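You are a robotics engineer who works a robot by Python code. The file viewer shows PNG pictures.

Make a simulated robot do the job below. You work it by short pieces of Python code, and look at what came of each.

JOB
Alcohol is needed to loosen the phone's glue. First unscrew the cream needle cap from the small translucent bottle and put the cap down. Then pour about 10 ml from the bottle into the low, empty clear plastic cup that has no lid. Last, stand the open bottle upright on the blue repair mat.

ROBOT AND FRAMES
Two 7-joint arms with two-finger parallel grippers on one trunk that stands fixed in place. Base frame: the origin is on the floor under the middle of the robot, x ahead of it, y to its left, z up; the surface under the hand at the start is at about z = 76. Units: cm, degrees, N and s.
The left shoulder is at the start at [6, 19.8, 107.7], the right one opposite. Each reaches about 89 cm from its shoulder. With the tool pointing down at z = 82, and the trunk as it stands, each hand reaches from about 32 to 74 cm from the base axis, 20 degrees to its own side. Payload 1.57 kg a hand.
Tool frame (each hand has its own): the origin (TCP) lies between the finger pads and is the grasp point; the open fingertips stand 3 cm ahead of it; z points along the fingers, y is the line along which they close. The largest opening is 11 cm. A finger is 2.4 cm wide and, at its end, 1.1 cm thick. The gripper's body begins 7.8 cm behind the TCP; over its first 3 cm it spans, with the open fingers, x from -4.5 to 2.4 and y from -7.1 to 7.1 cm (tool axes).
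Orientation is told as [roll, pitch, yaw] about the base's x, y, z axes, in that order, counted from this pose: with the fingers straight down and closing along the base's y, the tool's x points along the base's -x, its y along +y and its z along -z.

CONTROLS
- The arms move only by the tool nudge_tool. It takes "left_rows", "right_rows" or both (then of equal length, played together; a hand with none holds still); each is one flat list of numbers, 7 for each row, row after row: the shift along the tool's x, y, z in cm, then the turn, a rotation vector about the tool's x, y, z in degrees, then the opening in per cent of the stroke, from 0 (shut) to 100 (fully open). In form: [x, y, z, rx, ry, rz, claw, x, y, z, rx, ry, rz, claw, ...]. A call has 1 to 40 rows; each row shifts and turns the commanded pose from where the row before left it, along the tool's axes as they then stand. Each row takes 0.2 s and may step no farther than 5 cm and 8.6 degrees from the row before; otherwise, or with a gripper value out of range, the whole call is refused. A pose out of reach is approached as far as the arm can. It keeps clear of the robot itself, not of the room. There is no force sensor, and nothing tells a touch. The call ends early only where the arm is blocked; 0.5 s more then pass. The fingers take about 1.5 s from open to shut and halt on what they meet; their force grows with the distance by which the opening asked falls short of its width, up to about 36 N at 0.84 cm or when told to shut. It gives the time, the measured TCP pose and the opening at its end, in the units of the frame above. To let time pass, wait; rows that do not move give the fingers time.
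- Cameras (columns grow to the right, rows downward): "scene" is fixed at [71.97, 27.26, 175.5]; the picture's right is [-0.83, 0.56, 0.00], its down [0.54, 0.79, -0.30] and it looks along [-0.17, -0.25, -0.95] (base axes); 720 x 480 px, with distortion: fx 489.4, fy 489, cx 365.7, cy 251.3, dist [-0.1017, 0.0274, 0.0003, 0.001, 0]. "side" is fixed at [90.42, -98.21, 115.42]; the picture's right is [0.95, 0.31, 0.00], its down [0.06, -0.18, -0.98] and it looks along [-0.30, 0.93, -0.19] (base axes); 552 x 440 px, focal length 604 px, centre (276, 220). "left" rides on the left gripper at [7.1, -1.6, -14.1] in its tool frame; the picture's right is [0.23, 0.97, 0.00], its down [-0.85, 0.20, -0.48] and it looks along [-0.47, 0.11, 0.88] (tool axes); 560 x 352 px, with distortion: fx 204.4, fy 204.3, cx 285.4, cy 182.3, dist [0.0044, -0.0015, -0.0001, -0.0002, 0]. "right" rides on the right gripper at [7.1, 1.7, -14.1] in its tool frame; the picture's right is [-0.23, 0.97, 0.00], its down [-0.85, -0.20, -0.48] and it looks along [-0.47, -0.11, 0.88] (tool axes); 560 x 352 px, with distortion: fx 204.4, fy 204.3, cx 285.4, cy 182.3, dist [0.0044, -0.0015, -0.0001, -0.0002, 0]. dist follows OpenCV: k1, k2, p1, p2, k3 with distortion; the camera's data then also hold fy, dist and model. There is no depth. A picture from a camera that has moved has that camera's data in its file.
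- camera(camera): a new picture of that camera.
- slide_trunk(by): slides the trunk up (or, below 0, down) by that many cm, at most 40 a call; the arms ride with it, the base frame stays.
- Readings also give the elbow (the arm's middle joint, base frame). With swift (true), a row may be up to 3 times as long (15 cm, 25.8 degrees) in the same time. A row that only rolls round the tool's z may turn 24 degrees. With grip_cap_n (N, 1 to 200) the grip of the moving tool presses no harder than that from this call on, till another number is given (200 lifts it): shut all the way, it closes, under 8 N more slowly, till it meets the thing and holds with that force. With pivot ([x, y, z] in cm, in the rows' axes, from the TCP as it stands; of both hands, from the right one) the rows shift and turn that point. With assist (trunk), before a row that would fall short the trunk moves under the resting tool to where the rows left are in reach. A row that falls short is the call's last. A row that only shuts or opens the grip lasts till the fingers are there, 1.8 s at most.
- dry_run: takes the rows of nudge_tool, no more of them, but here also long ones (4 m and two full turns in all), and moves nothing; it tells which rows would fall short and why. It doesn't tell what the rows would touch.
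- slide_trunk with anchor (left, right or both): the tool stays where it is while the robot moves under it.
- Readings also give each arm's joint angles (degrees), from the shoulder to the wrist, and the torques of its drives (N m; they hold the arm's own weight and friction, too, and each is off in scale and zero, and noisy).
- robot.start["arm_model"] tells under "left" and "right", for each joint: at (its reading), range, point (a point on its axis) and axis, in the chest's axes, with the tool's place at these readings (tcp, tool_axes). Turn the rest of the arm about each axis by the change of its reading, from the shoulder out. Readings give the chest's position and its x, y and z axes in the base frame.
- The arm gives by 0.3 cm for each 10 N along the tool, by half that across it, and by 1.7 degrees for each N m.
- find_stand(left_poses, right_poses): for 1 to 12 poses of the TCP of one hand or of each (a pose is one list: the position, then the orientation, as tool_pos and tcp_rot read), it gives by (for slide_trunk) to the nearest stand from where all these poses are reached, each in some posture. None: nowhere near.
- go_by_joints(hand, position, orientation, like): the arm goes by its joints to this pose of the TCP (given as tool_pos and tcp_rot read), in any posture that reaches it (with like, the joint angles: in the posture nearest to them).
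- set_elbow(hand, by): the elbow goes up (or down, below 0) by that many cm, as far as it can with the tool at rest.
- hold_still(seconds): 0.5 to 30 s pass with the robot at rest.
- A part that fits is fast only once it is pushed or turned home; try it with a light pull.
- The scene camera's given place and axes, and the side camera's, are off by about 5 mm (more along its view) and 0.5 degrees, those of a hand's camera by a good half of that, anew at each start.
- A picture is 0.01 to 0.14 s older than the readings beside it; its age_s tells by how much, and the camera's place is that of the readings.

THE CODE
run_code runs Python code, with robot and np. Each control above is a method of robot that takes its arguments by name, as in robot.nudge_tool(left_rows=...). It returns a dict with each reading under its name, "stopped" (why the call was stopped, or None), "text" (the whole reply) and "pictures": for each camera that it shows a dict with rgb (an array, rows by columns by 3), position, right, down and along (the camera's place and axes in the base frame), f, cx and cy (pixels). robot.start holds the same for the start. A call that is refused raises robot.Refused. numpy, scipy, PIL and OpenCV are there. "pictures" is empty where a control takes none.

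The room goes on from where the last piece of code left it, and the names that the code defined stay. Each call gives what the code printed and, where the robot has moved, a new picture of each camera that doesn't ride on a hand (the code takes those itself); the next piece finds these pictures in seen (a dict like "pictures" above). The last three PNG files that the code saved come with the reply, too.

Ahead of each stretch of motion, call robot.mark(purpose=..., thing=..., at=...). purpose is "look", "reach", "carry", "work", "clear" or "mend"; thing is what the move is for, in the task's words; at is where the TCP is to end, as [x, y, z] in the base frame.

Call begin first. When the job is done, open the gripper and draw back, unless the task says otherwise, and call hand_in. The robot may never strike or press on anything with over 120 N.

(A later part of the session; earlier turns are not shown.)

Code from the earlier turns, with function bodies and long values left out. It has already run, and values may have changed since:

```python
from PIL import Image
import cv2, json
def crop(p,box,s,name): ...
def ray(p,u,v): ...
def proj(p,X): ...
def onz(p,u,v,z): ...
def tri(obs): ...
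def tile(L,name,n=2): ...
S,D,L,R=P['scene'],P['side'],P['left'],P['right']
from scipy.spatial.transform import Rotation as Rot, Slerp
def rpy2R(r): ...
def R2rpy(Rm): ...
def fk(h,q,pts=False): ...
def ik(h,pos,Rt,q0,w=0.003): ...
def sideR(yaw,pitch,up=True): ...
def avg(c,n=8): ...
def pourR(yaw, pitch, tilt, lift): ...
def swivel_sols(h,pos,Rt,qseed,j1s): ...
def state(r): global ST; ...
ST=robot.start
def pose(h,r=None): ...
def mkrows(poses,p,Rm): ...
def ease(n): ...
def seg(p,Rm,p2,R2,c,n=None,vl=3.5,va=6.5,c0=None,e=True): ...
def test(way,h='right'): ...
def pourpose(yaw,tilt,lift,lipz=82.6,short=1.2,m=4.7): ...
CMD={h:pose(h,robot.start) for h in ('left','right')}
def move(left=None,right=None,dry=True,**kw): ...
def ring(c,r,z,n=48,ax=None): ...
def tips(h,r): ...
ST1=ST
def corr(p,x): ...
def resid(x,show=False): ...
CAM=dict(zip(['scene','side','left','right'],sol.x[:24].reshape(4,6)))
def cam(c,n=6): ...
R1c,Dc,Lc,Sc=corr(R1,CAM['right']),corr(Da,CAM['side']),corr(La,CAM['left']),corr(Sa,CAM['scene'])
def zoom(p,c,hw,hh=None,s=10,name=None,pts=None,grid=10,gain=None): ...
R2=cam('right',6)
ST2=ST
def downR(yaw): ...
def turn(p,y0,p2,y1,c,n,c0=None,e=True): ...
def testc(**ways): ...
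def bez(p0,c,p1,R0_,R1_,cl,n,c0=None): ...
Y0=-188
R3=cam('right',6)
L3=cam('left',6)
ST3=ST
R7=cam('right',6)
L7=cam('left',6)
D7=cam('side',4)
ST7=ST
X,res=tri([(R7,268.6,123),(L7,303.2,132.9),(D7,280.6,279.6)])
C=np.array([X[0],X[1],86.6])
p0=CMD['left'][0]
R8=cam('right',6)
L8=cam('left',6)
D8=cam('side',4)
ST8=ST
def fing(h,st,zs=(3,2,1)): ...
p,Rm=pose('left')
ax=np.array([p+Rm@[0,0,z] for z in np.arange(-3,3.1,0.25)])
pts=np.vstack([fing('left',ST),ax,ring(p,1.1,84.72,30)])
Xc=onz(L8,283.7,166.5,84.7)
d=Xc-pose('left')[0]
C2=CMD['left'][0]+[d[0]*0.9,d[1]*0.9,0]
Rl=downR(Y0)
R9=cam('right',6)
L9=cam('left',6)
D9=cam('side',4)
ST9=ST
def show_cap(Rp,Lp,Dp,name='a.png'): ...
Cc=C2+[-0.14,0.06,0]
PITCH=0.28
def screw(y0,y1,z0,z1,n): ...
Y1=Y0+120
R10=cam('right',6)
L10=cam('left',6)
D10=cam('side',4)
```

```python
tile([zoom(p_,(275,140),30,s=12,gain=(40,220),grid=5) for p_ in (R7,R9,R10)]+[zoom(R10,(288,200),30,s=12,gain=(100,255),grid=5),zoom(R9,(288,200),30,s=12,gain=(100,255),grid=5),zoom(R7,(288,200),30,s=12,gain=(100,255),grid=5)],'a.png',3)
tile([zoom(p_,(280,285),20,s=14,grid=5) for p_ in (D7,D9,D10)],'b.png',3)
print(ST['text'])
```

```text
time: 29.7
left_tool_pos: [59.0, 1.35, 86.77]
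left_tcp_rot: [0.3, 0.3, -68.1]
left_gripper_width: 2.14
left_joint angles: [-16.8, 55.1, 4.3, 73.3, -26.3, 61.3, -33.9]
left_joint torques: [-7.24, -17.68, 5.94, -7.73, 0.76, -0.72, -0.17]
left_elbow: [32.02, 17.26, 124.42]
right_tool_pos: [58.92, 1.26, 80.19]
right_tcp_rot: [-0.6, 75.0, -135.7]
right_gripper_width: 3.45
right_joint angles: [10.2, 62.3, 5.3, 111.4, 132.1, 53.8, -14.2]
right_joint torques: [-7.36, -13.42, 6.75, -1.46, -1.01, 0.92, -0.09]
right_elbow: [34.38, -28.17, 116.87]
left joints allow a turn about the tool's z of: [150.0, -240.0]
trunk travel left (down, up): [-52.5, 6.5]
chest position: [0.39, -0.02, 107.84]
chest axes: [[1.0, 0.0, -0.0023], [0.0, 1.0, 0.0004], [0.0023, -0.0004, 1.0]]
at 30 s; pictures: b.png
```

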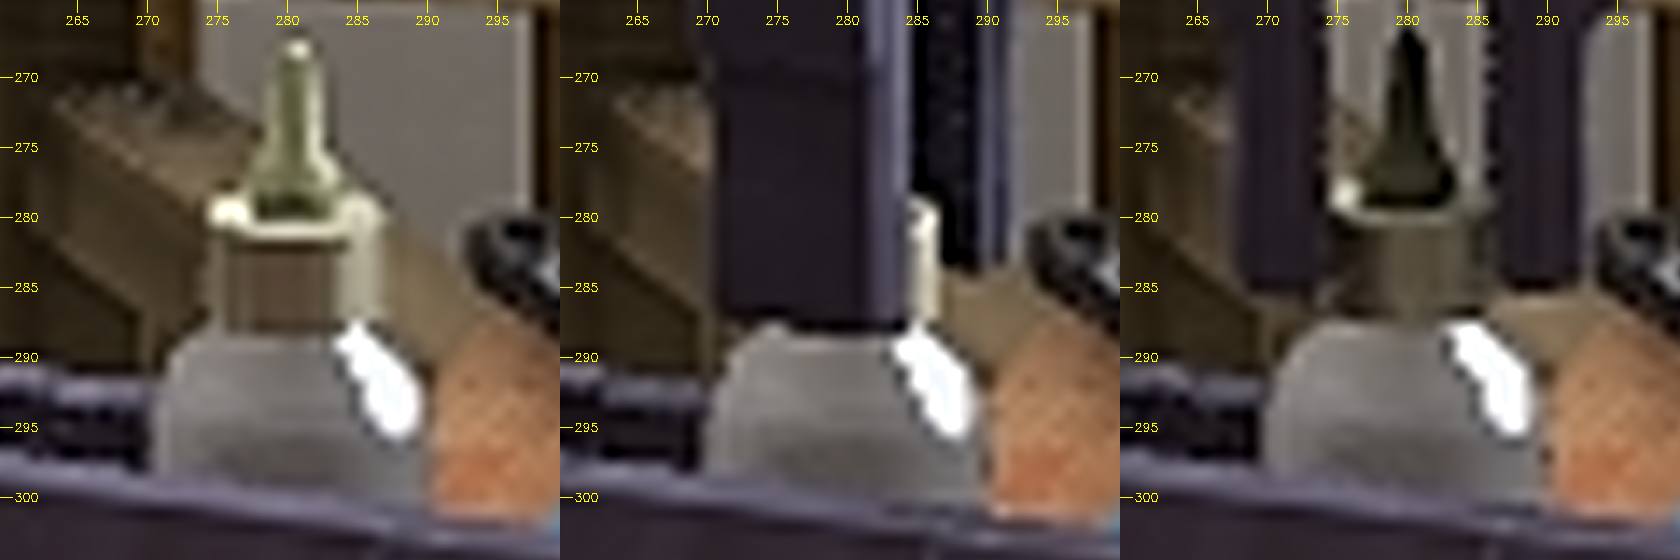

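```python
Y2=155
z1=86.6+PITCH*120/360; z2=86.6+PITCH*(Y2-Y0)/360
robot.mark(purpose='work',thing='cream needle cap',at=[Cc[0],Cc[1],z2])
r=move(left=screw(Y1,Y2,z1,z2,27))
R11=cam('right',6); L11=cam('left',6); D11=cam('side',4)
show_cap(R11,L11,D11)
tile([zoom(p_,(275,140),30,s=9,gain=(40,220),grid=5) for p_ in (R7,R9,R10,R11)],'b.png',2)
print(ST['text'])
```

```text
left [59.13  1.14 86.9 ] [-0.2, 0.1, 155.2] w 2.14 err [ 0.08 -0.11  0.03] [ 0.14 -0.17  0.2 ] q [-43.9, 63.0, -41.6, 73.1, 19.8, 60.0, 163.4] tau [-8.01, -18.52, -1.05, -7.84, 0.86, 0.35, -0.11]
t 35.5 stopped None chest [0.22, -0.17, 107.81]
time: 35.5
left_tool_pos: [59.13, 1.14, 86.9]
left_tcp_rot: [-0.2, 0.1, 155.2]
left_gripper_width: 2.14
left_joint angles: [-43.9, 63.0, -41.6, 73.1, 19.8, 60.0, 163.4]
left_joint torques: [-8.01, -18.52, -1.05, -7.84, 0.86, 0.35, -0.11]
left_elbow: [28.09, 6.6, 125.03]
right_tool_pos: [58.8, 1.33, 80.23]
right_tcp_rot: [-0.1, 75.2, -135.0]
right_gripper_width: 3.45
right_joint angles: [10.2, 62.3, 5.3, 111.6, 132.1, 54.0, -14.5]
right_joint torques: [-5.82, -13.19, 5.21, -2.34, -0.33, 0.35, 0.05]
right_elbow: [34.38, -28.17, 116.87]
left joints allow a turn about the tool's z of: [360.0, -20.0]
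trunk travel left (down, up): [-52.5, 6.5]
chest position: [0.22, -0.17, 107.81]
chest axes: [[1.0, 0.0, -0.0023], [0.0, 1.0, 0.0007], [0.0023, -0.0007, 1.0]]
at 36 s; pictures: scene, side, a.png, b.png
```

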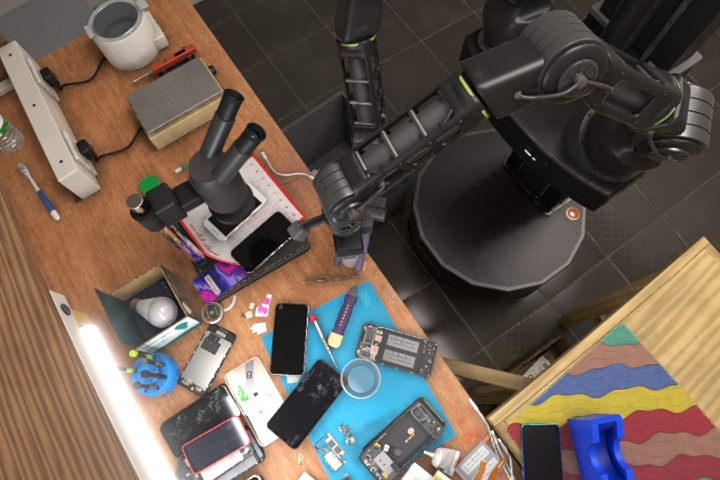

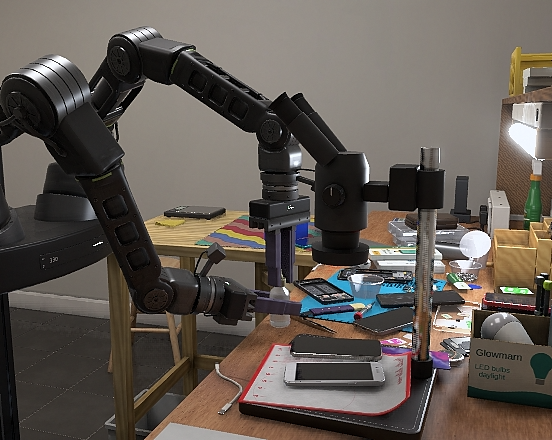

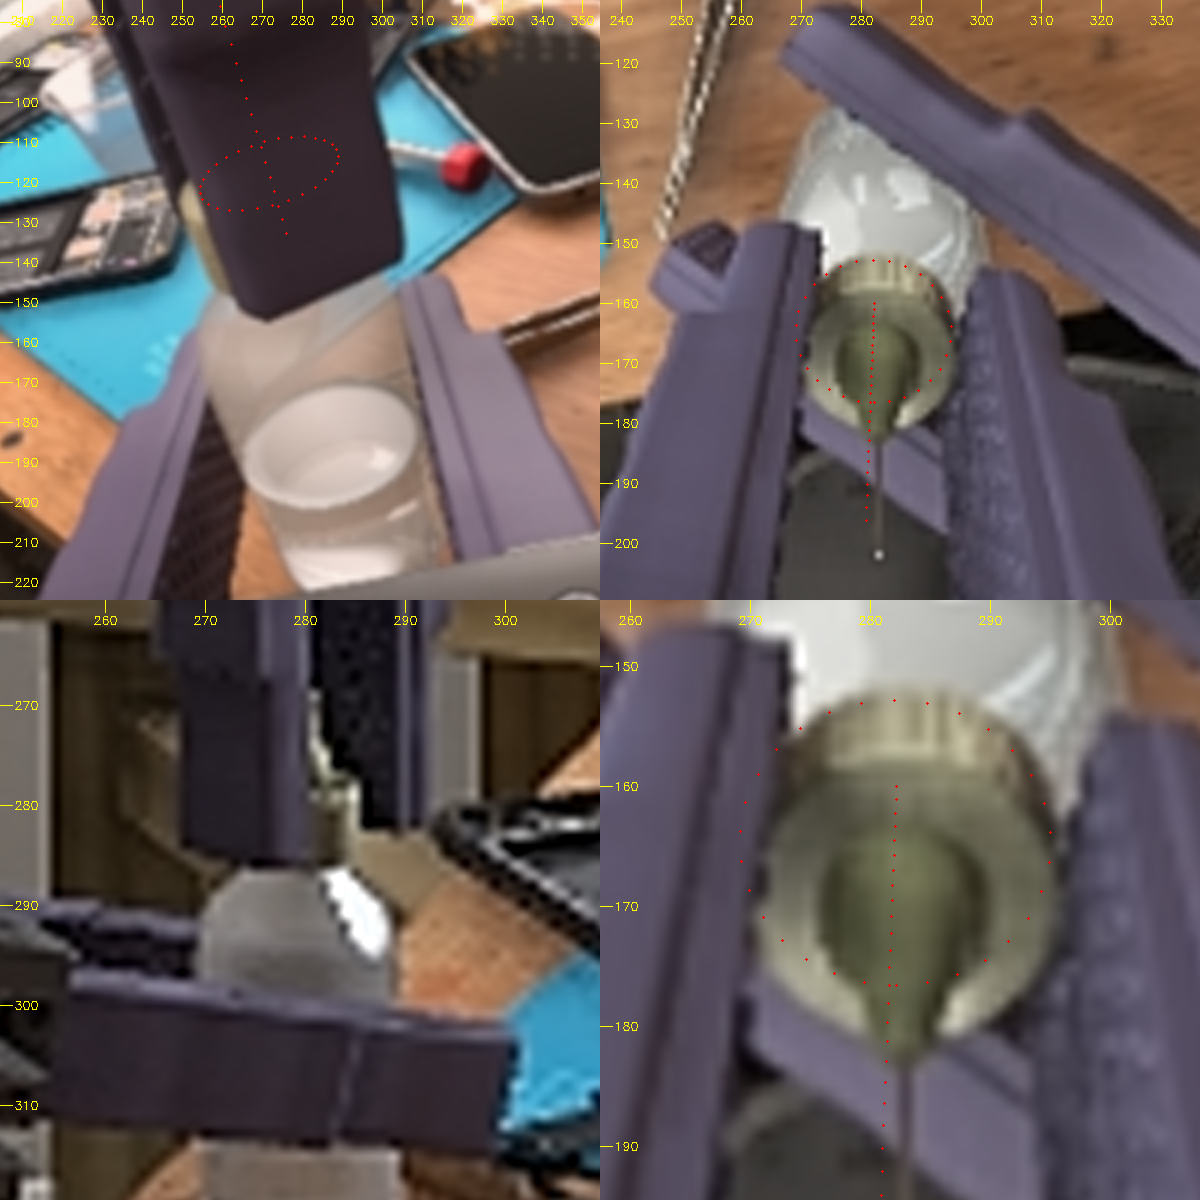

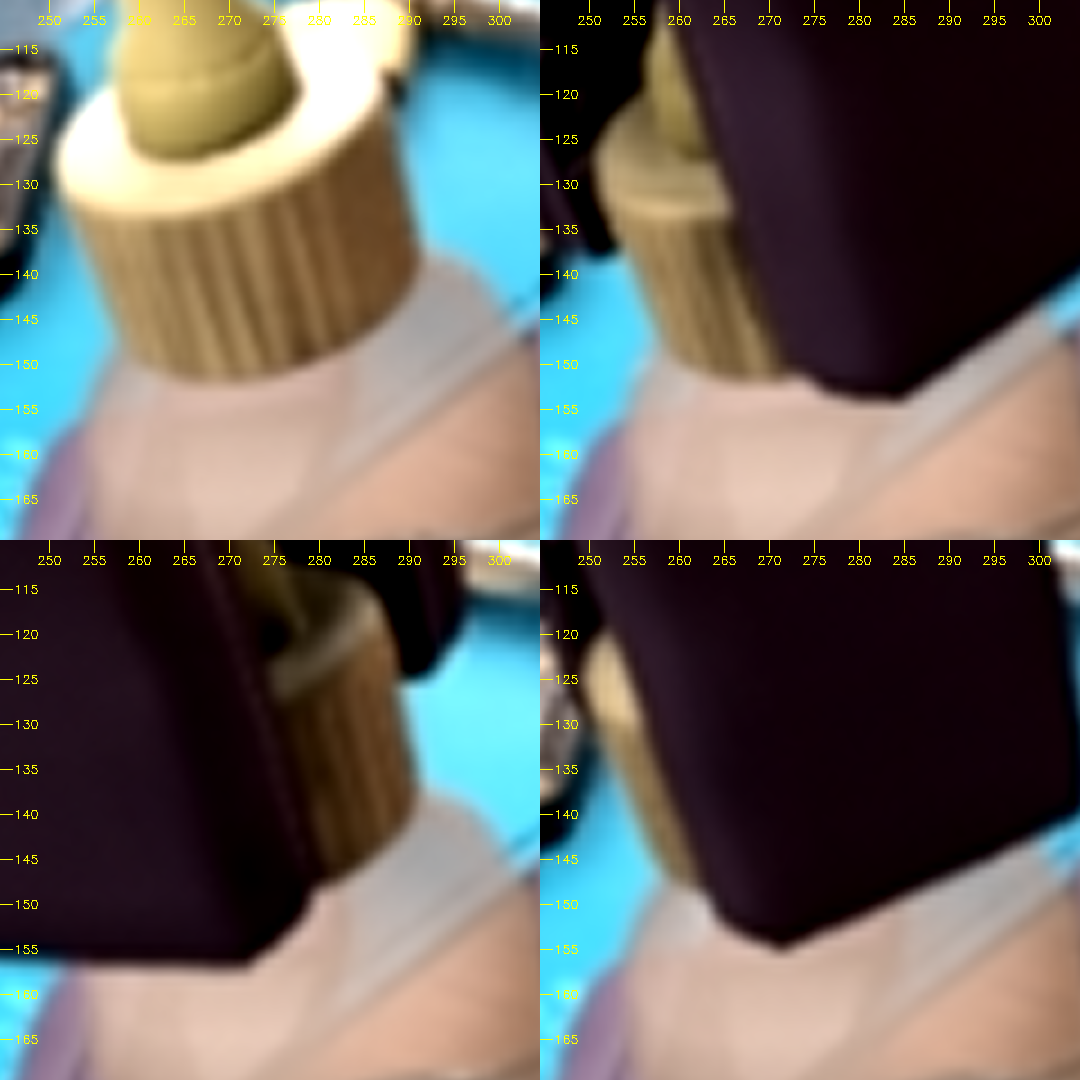

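```python
Y3=163
robot.mark(purpose='work',thing='cream needle cap',at=[Cc[0],Cc[1],z2+0.35])
r=move(left=screw(Y2,Y3,z2,z2+0.35,3))
R12=cam('right',4); L12=cam('left',4); D12=cam('side',4)
tile([zoom(p_,(275,140),30,s=9,gain=(40,220),grid=5) for p_ in (R11,R12)]+[zoom(p_,(280,290),30,s=9,grid=5) for p_ in (D11,D12)],'b.png',2)
print(ST['right_tool_pos'],ST['right_tcp_rot'],ST['right_gripper_width'],ST['right_joint torques'])
```

```text
left [58.98  1.16 87.01] [-0.3, 0.3, 163.3] w 2.14 err [-0.07 -0.09 -0.21] [ 0.2  -0.37  0.3 ] q [-45.5, 63.9, -44.7, 73.3, 23.1, 60.9, 169.7] tau [-9.15, -20.74, -1.75, -8.48, 0.8, 0.78, -0.15]
t 36.6 stopped None chest [0.21, -0.09, 107.7]
[58.83, 1.28, 80.48] [0.3, 75.3, -134.6] 3.45 [-5.35, -12.33, 3.6, -1.41, 0.21, -0.51, 0.0]
at 37 s; pictures: scene, side, b.png
```

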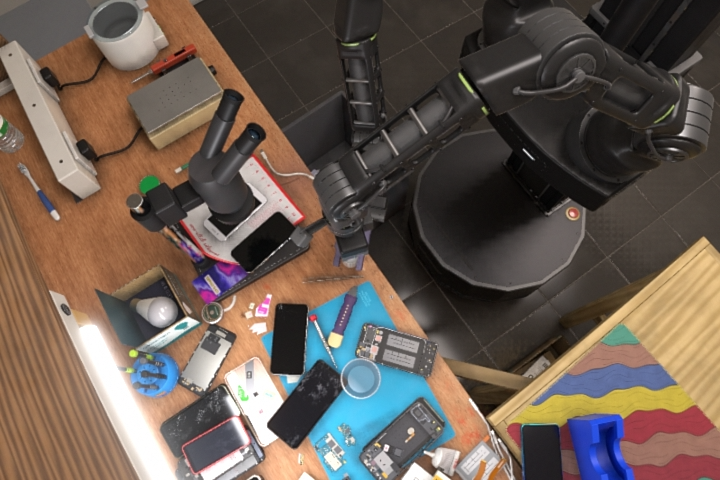

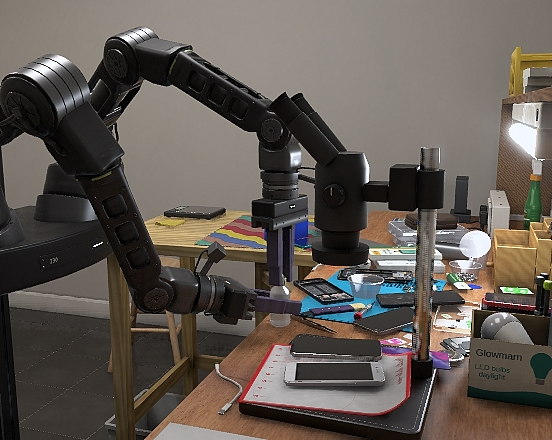

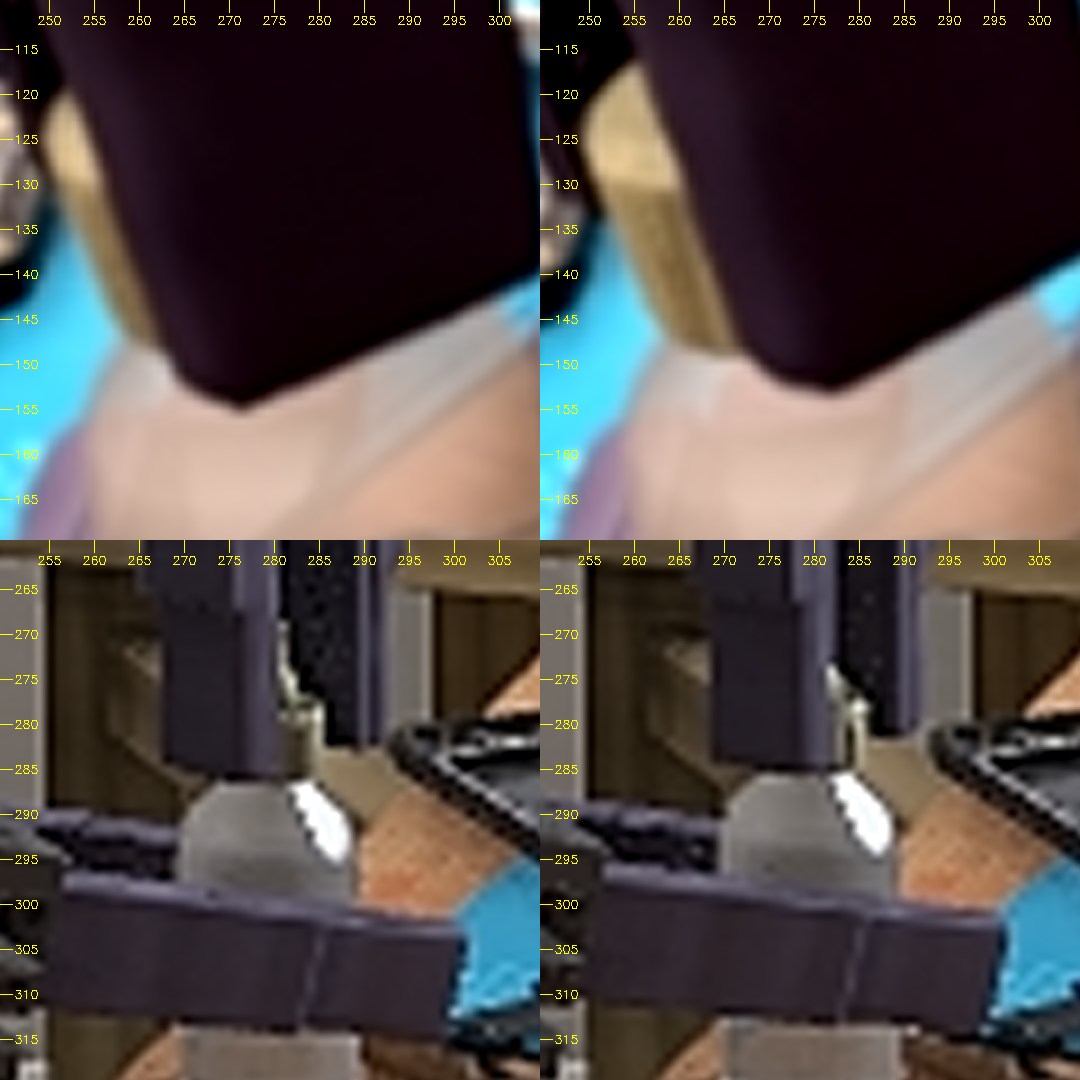

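```python
zr=86.75
pc=np.array([Cc[0],Cc[1]+0.05,zr])
robot.mark(purpose='work',thing='cream needle cap',at=pc.round(2).tolist())
w=[(pc,downR(Y3),0),(pc,downR(Y3),0),(pc,downR(Y3),34)]
w+=turn(pc,Y3,pc,Y0,34,19)
w+=[(pc,downR(Y0),34)]
r=move(left=w)
R13=cam('right',4); L13=cam('left',4); D13=cam('side',4)
show_cap(R13,L13,D13)
print(ST['right_tool_pos'],ST['right_tcp_rot'],ST['right_gripper_width'],ST['right_joint torques'])
```

```text
left [59.01  1.26 86.87] [0.2, -0.1, 171.9] w 3.73 err [-0.04 -0.04  0.12] [-0.18  0.13 -0.1 ] q [-4.4, 57.5, 24.7, 73.2, -43.6, 67.1, -145.3] tau [-5.8, -18.43, 6.01, -5.53, -0.15, -0.1, -0.18]
t 41.7 stopped None chest [0.23, -0.04, 107.71]
[59.0, 1.33, 79.95] [-0.1, 74.8, -135.1] 3.45 [-5.71, -15.75, 5.14, -2.22, -0.42, 1.37, -0.03]
at 42 s; pictures: scene, side, a.png
```

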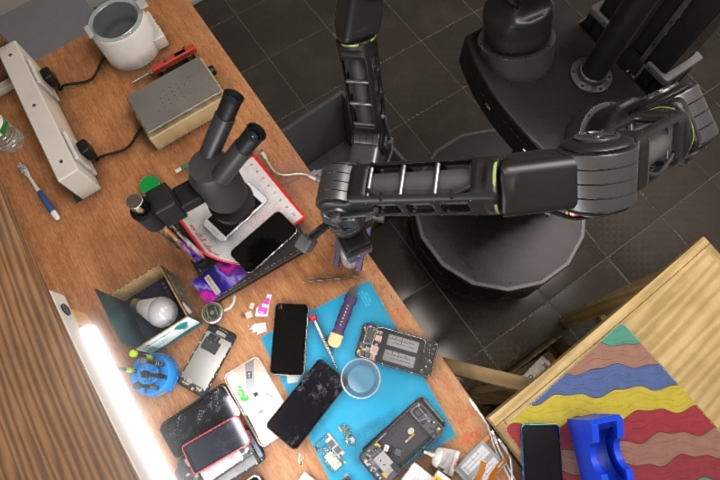

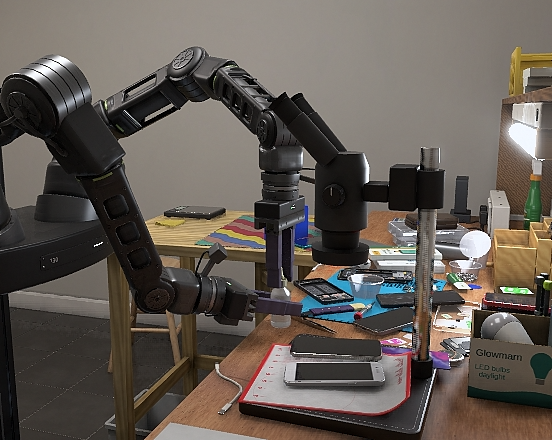

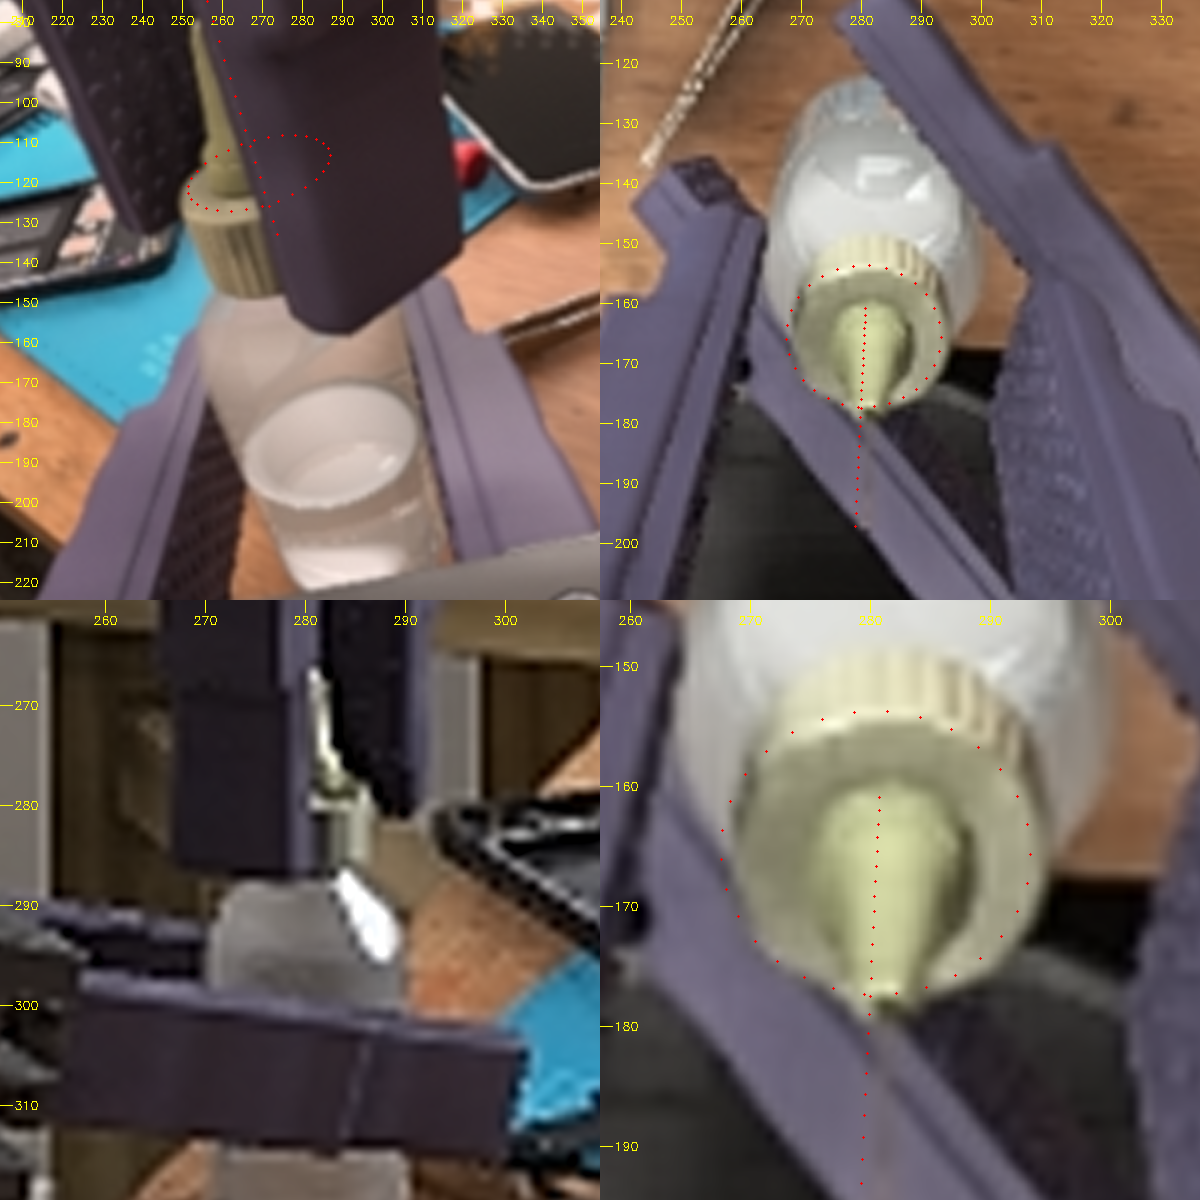

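```python
Cc=pc.copy()
robot.mark(purpose='work',thing='cream needle cap',at=(pc+[0,0,0.5]).round(2).tolist())
Ya=Y0+195
w=[(pc,downR(Y0),0)]*3+screw(Y0,Ya,zr+0.08,zr+0.42,24)
r=move(left=w); za=zr+0.42
print(ST['right_tool_pos'],ST['right_tcp_rot'],ST['right_gripper_width'],ST['right_joint torques'])
R14=cam('right',4); L14=cam('left',4); D14=cam('side',4)
tile([zoom(p_,(275,135),30,s=9,gain=(40,220),grid=5) for p_ in (R13,R14)]+[zoom(D14,(280,290),30,s=9,grid=5),zoom(L14,(283,165),30,s=9,grid=5)],'b.png',2)
```

```text
left [59.02  1.28 87.36] [0.1, 0.1, 7.2] w 2.14 err [-0.03 -0.02  0.19] [0.09 0.11 0.2 ] q [-27.3, 55.2, -12.5, 72.8, -10.0, 59.7, 32.2] tau [-6.83, -17.16, 2.34, -7.5, 0.32, -0.51, -0.16]
t 48.2 stopped None chest [0.22, -0.05, 107.72]
[58.95, 1.3, 80.2] [-0.6, 75.0, -135.6] 3.45 [-6.58, -15.33, 6.11, -1.81, -0.86, 1.34, -0.03]
at 48 s; pictures: scene, side, b.png
```

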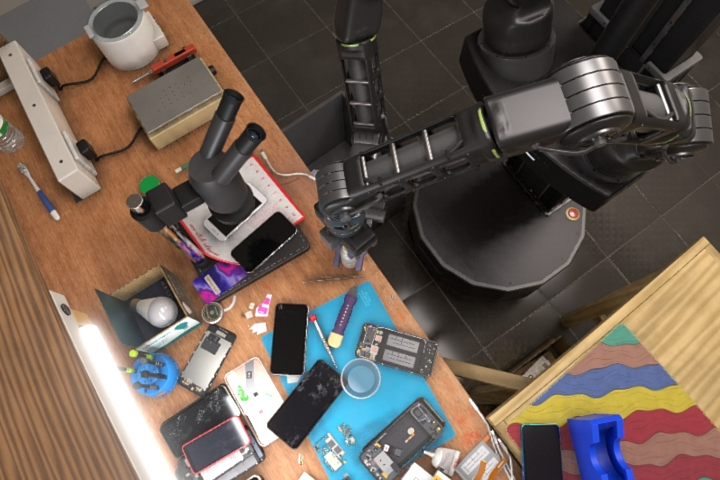

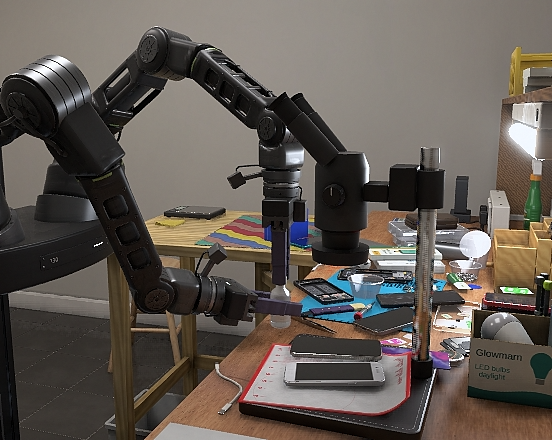

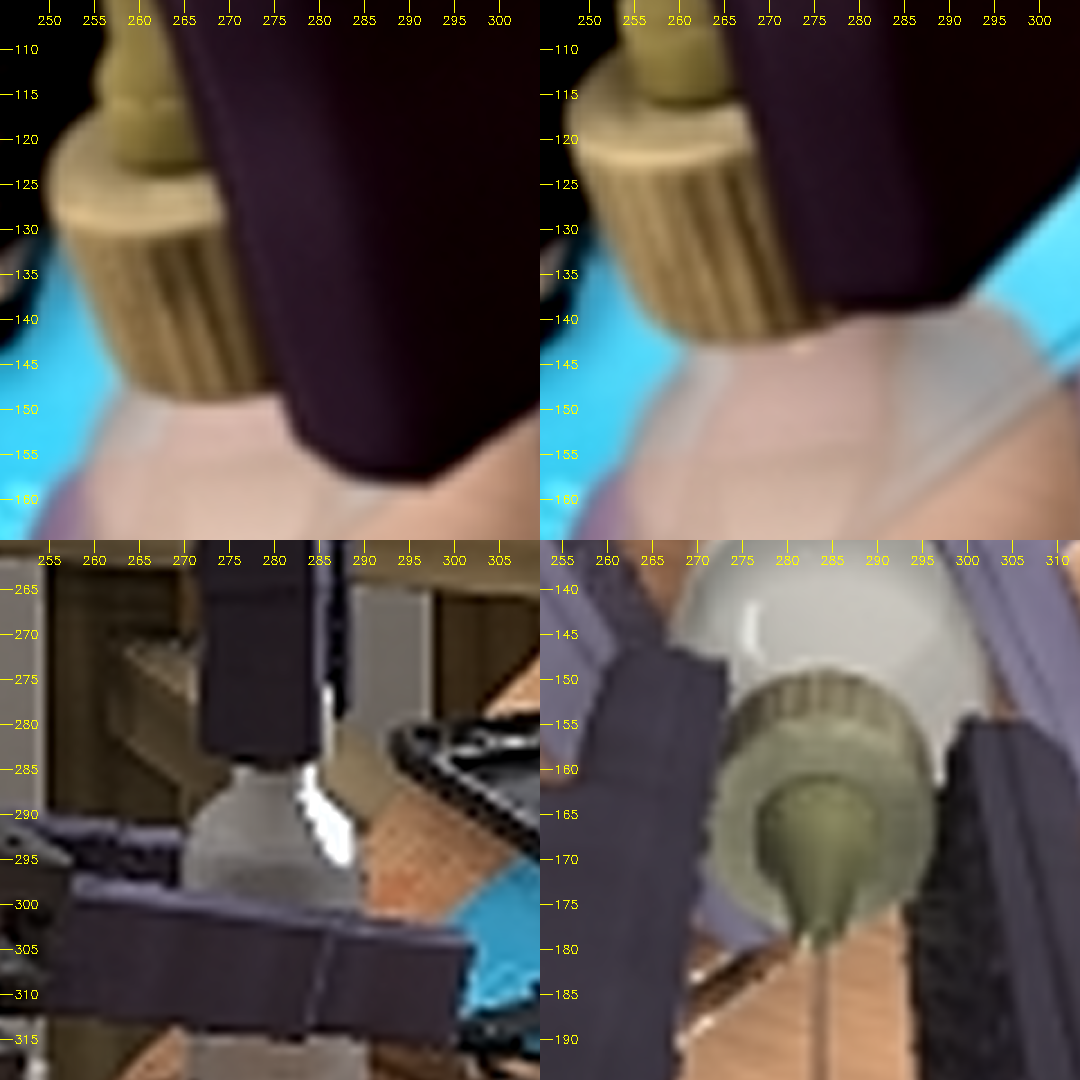

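```python
def topmap(p,z,x0,x1,y0,y1,res=0.04,step=2):
    xs=np.arange(x1,x0,-res); ys=np.arange(y1,y0,-res)
    X,Y=np.meshgrid(xs,ys,indexing='ij')
    uv=proj(p,np.c_[X.ravel(),Y.ravel(),np.full(X.size,z)]).reshape(*X.shape,2).astype(np.float32)
    top=np.ascontiguousarray(np.clip(cv2.remap(np.asarray(p['rgb'],np.float32),uv[...,0],uv[...,1],cv2.INTER_CUBIC),0,255).astype(np.uint8))
    for x in range(int(x0)+step-int(x0)%step,int(x1),step):
        r_=int((x1-x)/res); cv2.putText(top,str(x),(2,r_+4),0,0.45,(255,255,0),1)
        for y in range(int(y0)+step-int(y0)%step,int(y1),step):
            c_=int((y1-y)/res); cv2.circle(top,(c_,r_),1,(255,255,0),-1); cv2.putText(top,str(y),(c_-8,14),0,0.45,(255,255,0),1)
    return top
Image.fromarray(np.vstack([topmap(Sc,76.25,52,80,0,46),topmap(L3,76.25,52,76,0,46)])).save('a.png')
```

```text
at 48 s; pictures: a.png
```

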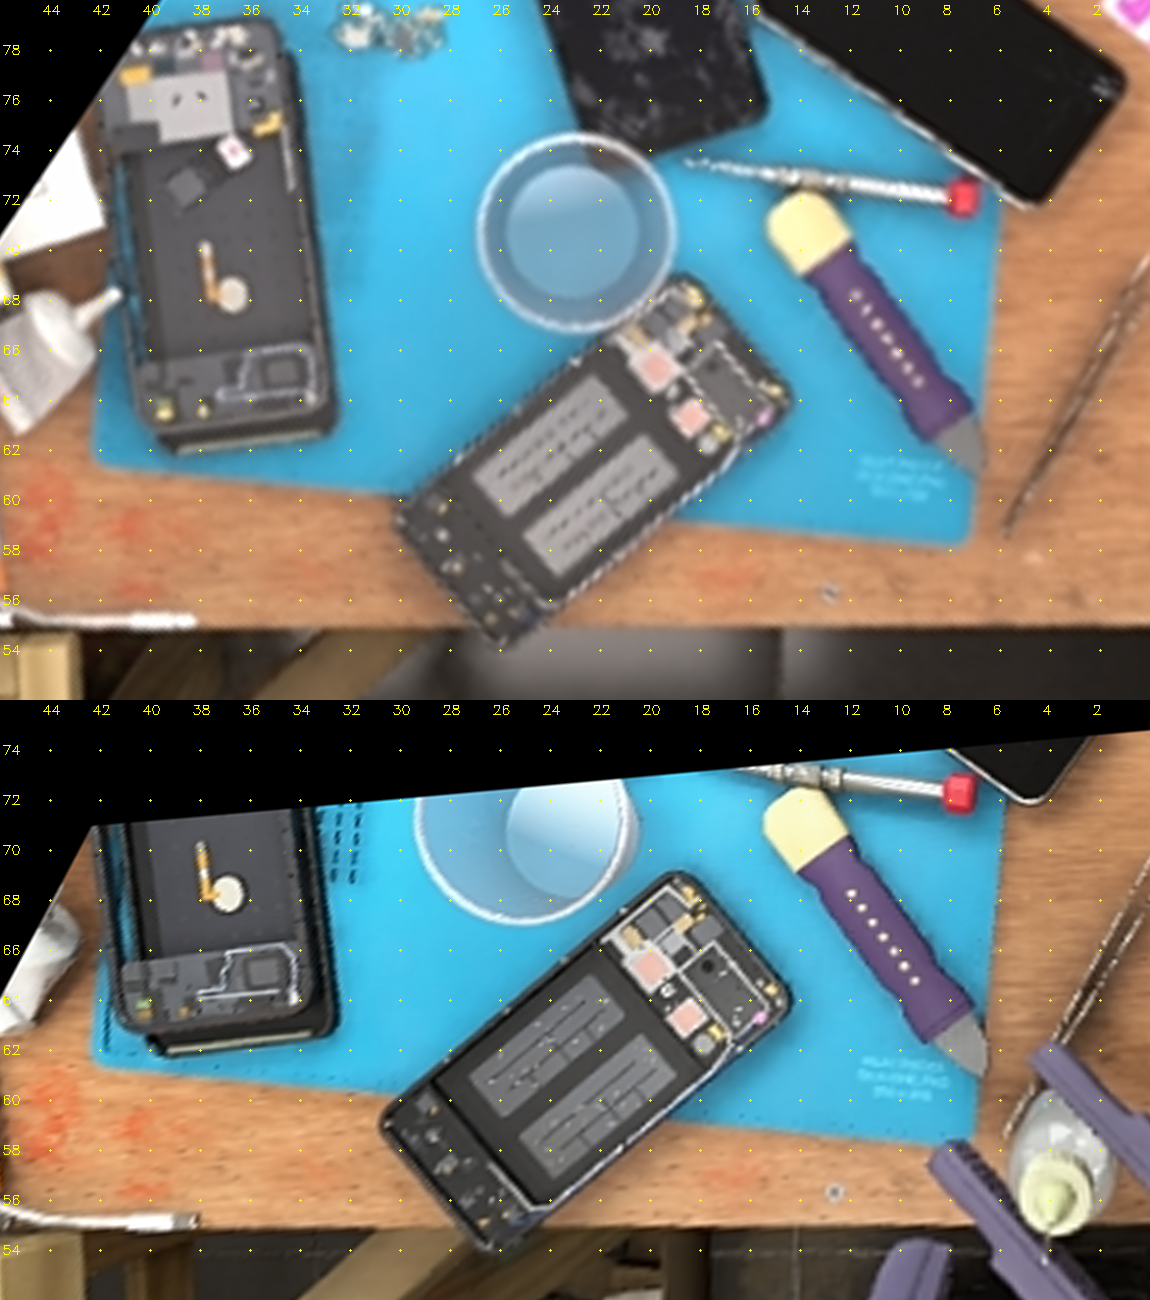

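```python
PC=np.array([58.3,35.0,79.35])
robot.mark(purpose='carry',thing='cream needle cap',at=PC.tolist())
p0=CMD['left'][0]; Rl=downR(Ya)
from scipy.interpolate import PchipInterpolator
def spline(knots,n,cl):
    # knots: list of (t,pos,R); smooth path through them
    ts=np.array([k[0] for k in knots],float); ps=np.array([k[1] for k in knots],float)
    f=PchipInterpolator(ts,ps); sl=Slerp(ts,Rot.from_matrix(np.array([k[2] for k in knots])))
    tt=ts[0]+(ts[-1]-ts[0])*np.arange(1,n+1)/n; tt[-1]=ts[-1]
    return [(f(t),sl(t).as_matrix(),cl) for t in tt]
w=spline([(0,p0,Rl),(2,p0+[0,0,1.0],Rl),(4,p0+[0,0.15,2.6],Rl),(7,[58.9,7,90.6],Rl),(11,[58.6,21,88.5],Rl),(15,[58.35,33,83.5],Rl),(17,PC+[0,-0.1,1.6],Rl),(19,PC+[0,0,0.4],Rl),(21,PC,Rl)],21,0)
r=move(left=w)
R15=cam('right',8); L15=cam('left',4); D15=cam('side',4); ST15=ST
crop(L15,(140,60,430,260),4,'a.png')
zoom(R15,(280,160),50,65,s=9,name='b.png',grid=5)
zoom(D15,(315,272),30,s=14,name='c.png')
```

```text
left [58.32 34.92 79.44] [-0.1, -0.1, 7.1] w 2.14 err [ 0.02 -0.08  0.09] [-0.09 -0.11  0.1 ] q [6.4, 48.2, -15.7, 78.7, -10.0, 48.7, -3.1] tau [-4.84, -16.21, 0.88, -5.37, -0.15, -0.1, -0.18]
t 52.6 stopped None chest [0.15, 0.01, 107.93]
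at 53 s; pictures: scene, side, a.png, b.png, c.png
```

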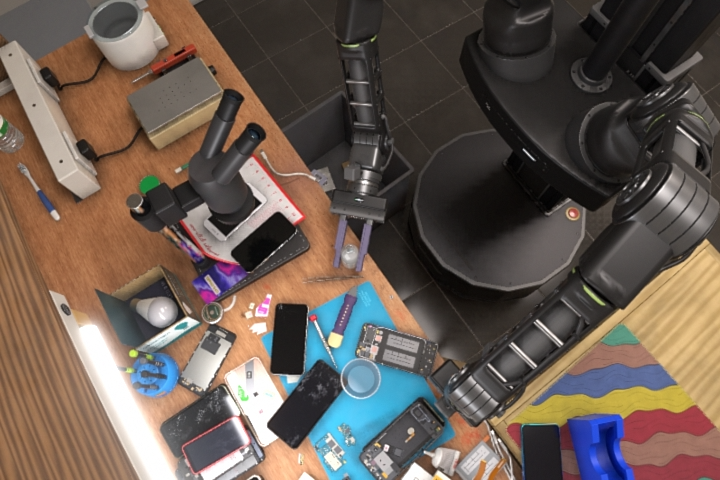

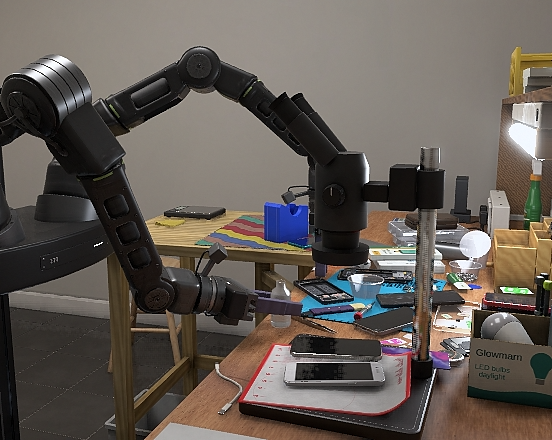

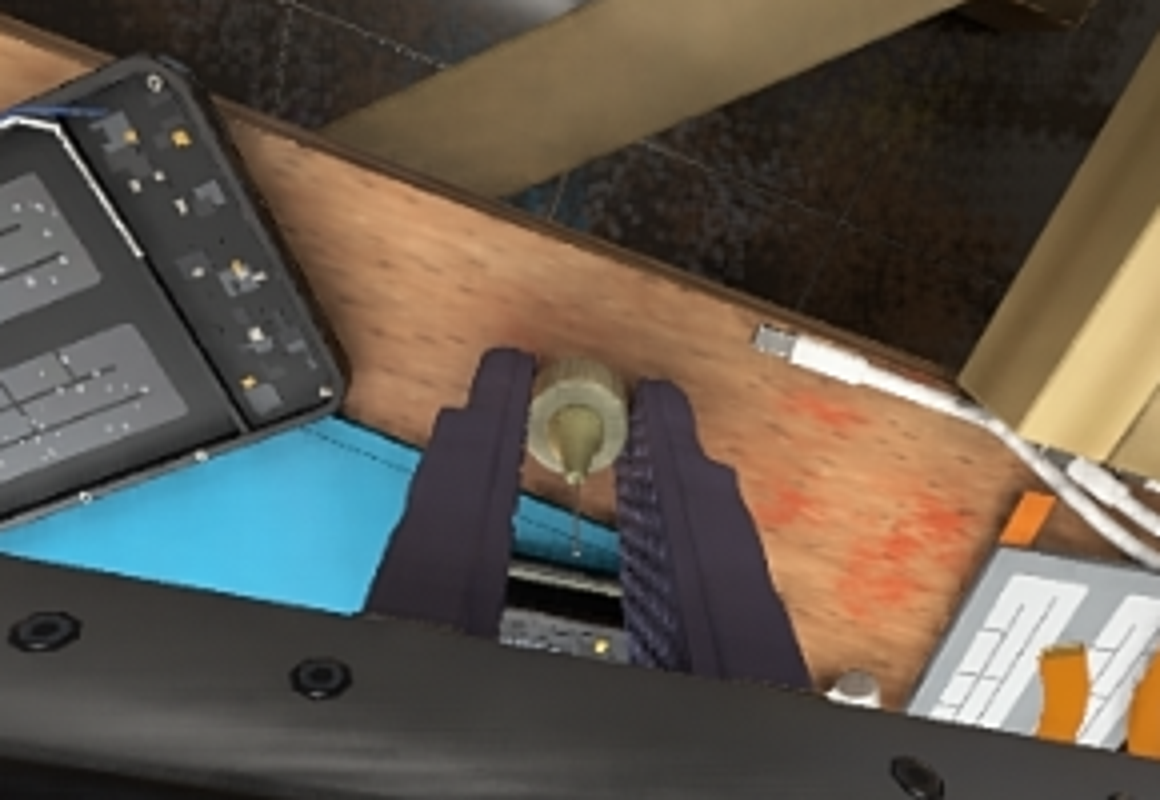

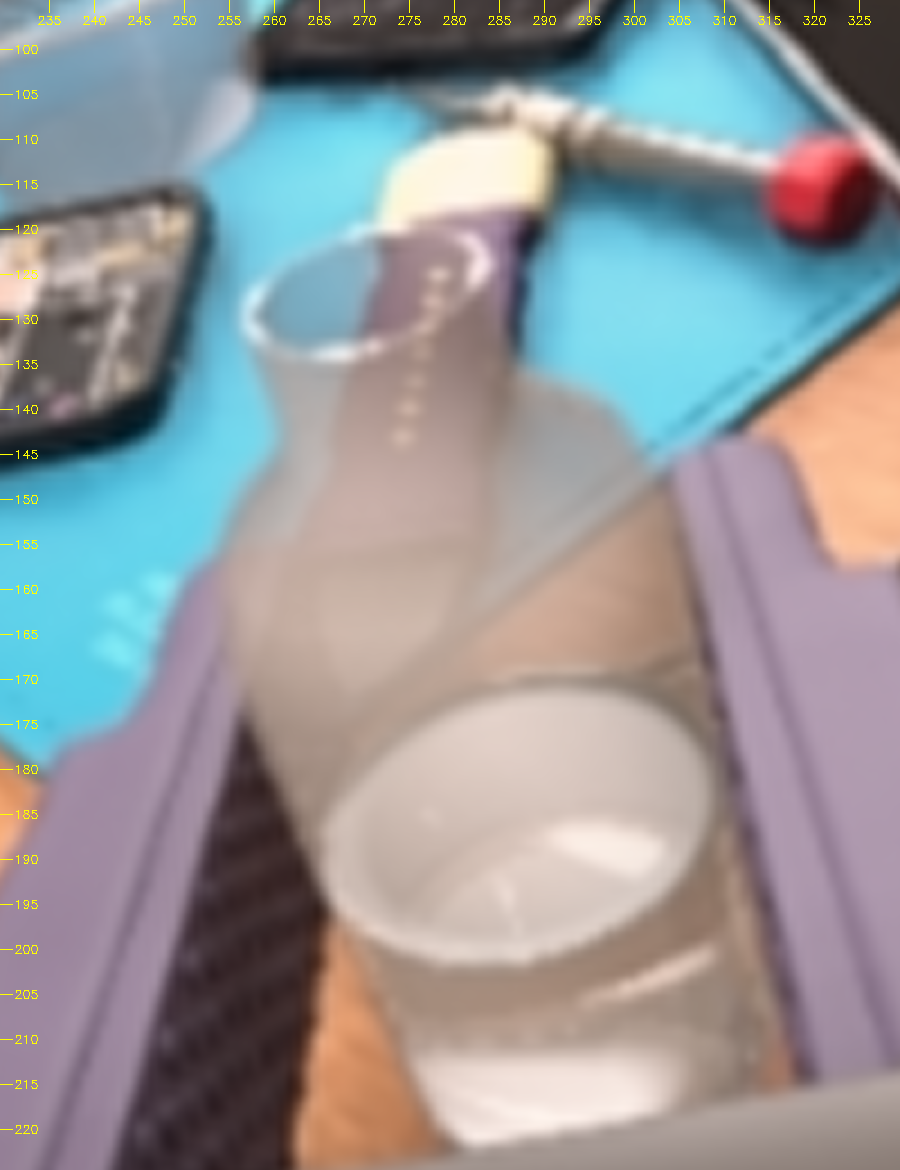

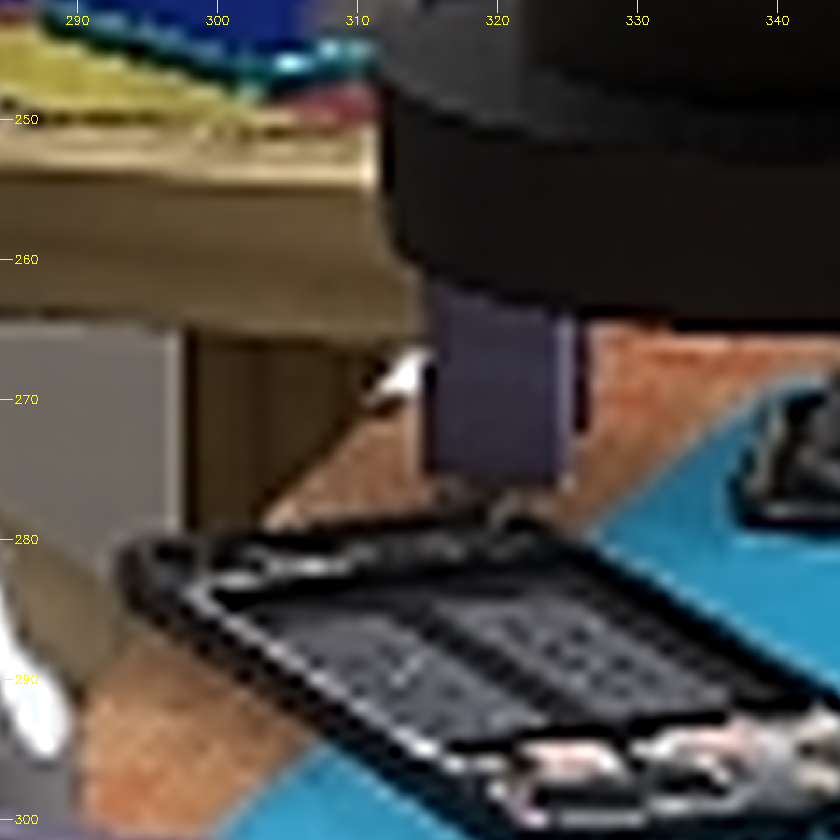

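```python
PK=np.array([55.5,37.0,95.0])
robot.mark(purpose='clear',thing='cream needle cap',at=PK.tolist())
w=[(PC,Rl,36),(PC,Rl,36)]+spline([(0,PC,Rl),(2,PC+[0,0,2],Rl),(4,PC+[0,0,7],Rl),(6,PC+[-1.5,1,12.5],Rl),(8,PK,Rl)],8,36)
w=[(a,b,c if i<5 else 36+(i-4)*6) for i,(a,b,c) in enumerate(w)]
r=move(left=w)
L16=cam('left',4); D16=cam('side',4); R16=cam('right',8)
crop(L16,(0,0,560,352),2.2,'a.png')
zoom(D16,(318,265),30,s=12,name='c.png')
# camera in the tool frame, averaged over the pictures so far
def cam_in_tool(samples,h):
    ps=[];Rs=[]
    for pic,st in samples:
        p,Rm=pose(h,st); ps.append(Rm.T@(pic['position']-p)); Rs.append(Rm.T@np.array([pic['right'],pic['down'],pic['along']]).T)
    print(np.array(ps).round(2).T)
    return np.mean(ps,0),Rot.from_matrix(np.array(Rs)).mean().as_matrix()
cp,cR=cam_in_tool([(corr(R,CAM['right']),robot.start),(R1c,ST1),(R2,ST2),(R3,ST3),(R7,ST7),(R8,ST8),(R9,ST9),(R15,ST15),(R16,ST)],'right')
print(cp,cR)
```

```text
left [55.43 37.03 95.02] [-0.2, -0.1, 7.0] w 7.24 err [-0.07  0.03  0.02] [-0.19 -0.12 -0.  ] q [1.8, 29.6, -16.8, 81.9, -12.0, 64.2, -4.4] tau [-5.08, -15.1, 1.85, -7.1, -0.08, -0.14, -0.13]
t 56.2 stopped None chest [0.15, 0.03, 107.92]
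[[  6.8    7.02   7.06   7.19   6.98   6.98   6.99   7.02   7.02]
 [  1.58   1.69   1.74   1.68   1.49   1.5    1.72   1.63   1.63]
 [-13.9  -13.79 -13.71 -13.84 -13.82 -13.81 -13.93 -13.76 -13.75]]
[  7.01   1.63 -13.81] [[-0.23 -0.85 -0.47]
 [ 0.97 -0.2  -0.11]
 [ 0.   -0.48  0.88]]
at 56 s; pictures: scene, side, a.png, c.png
```

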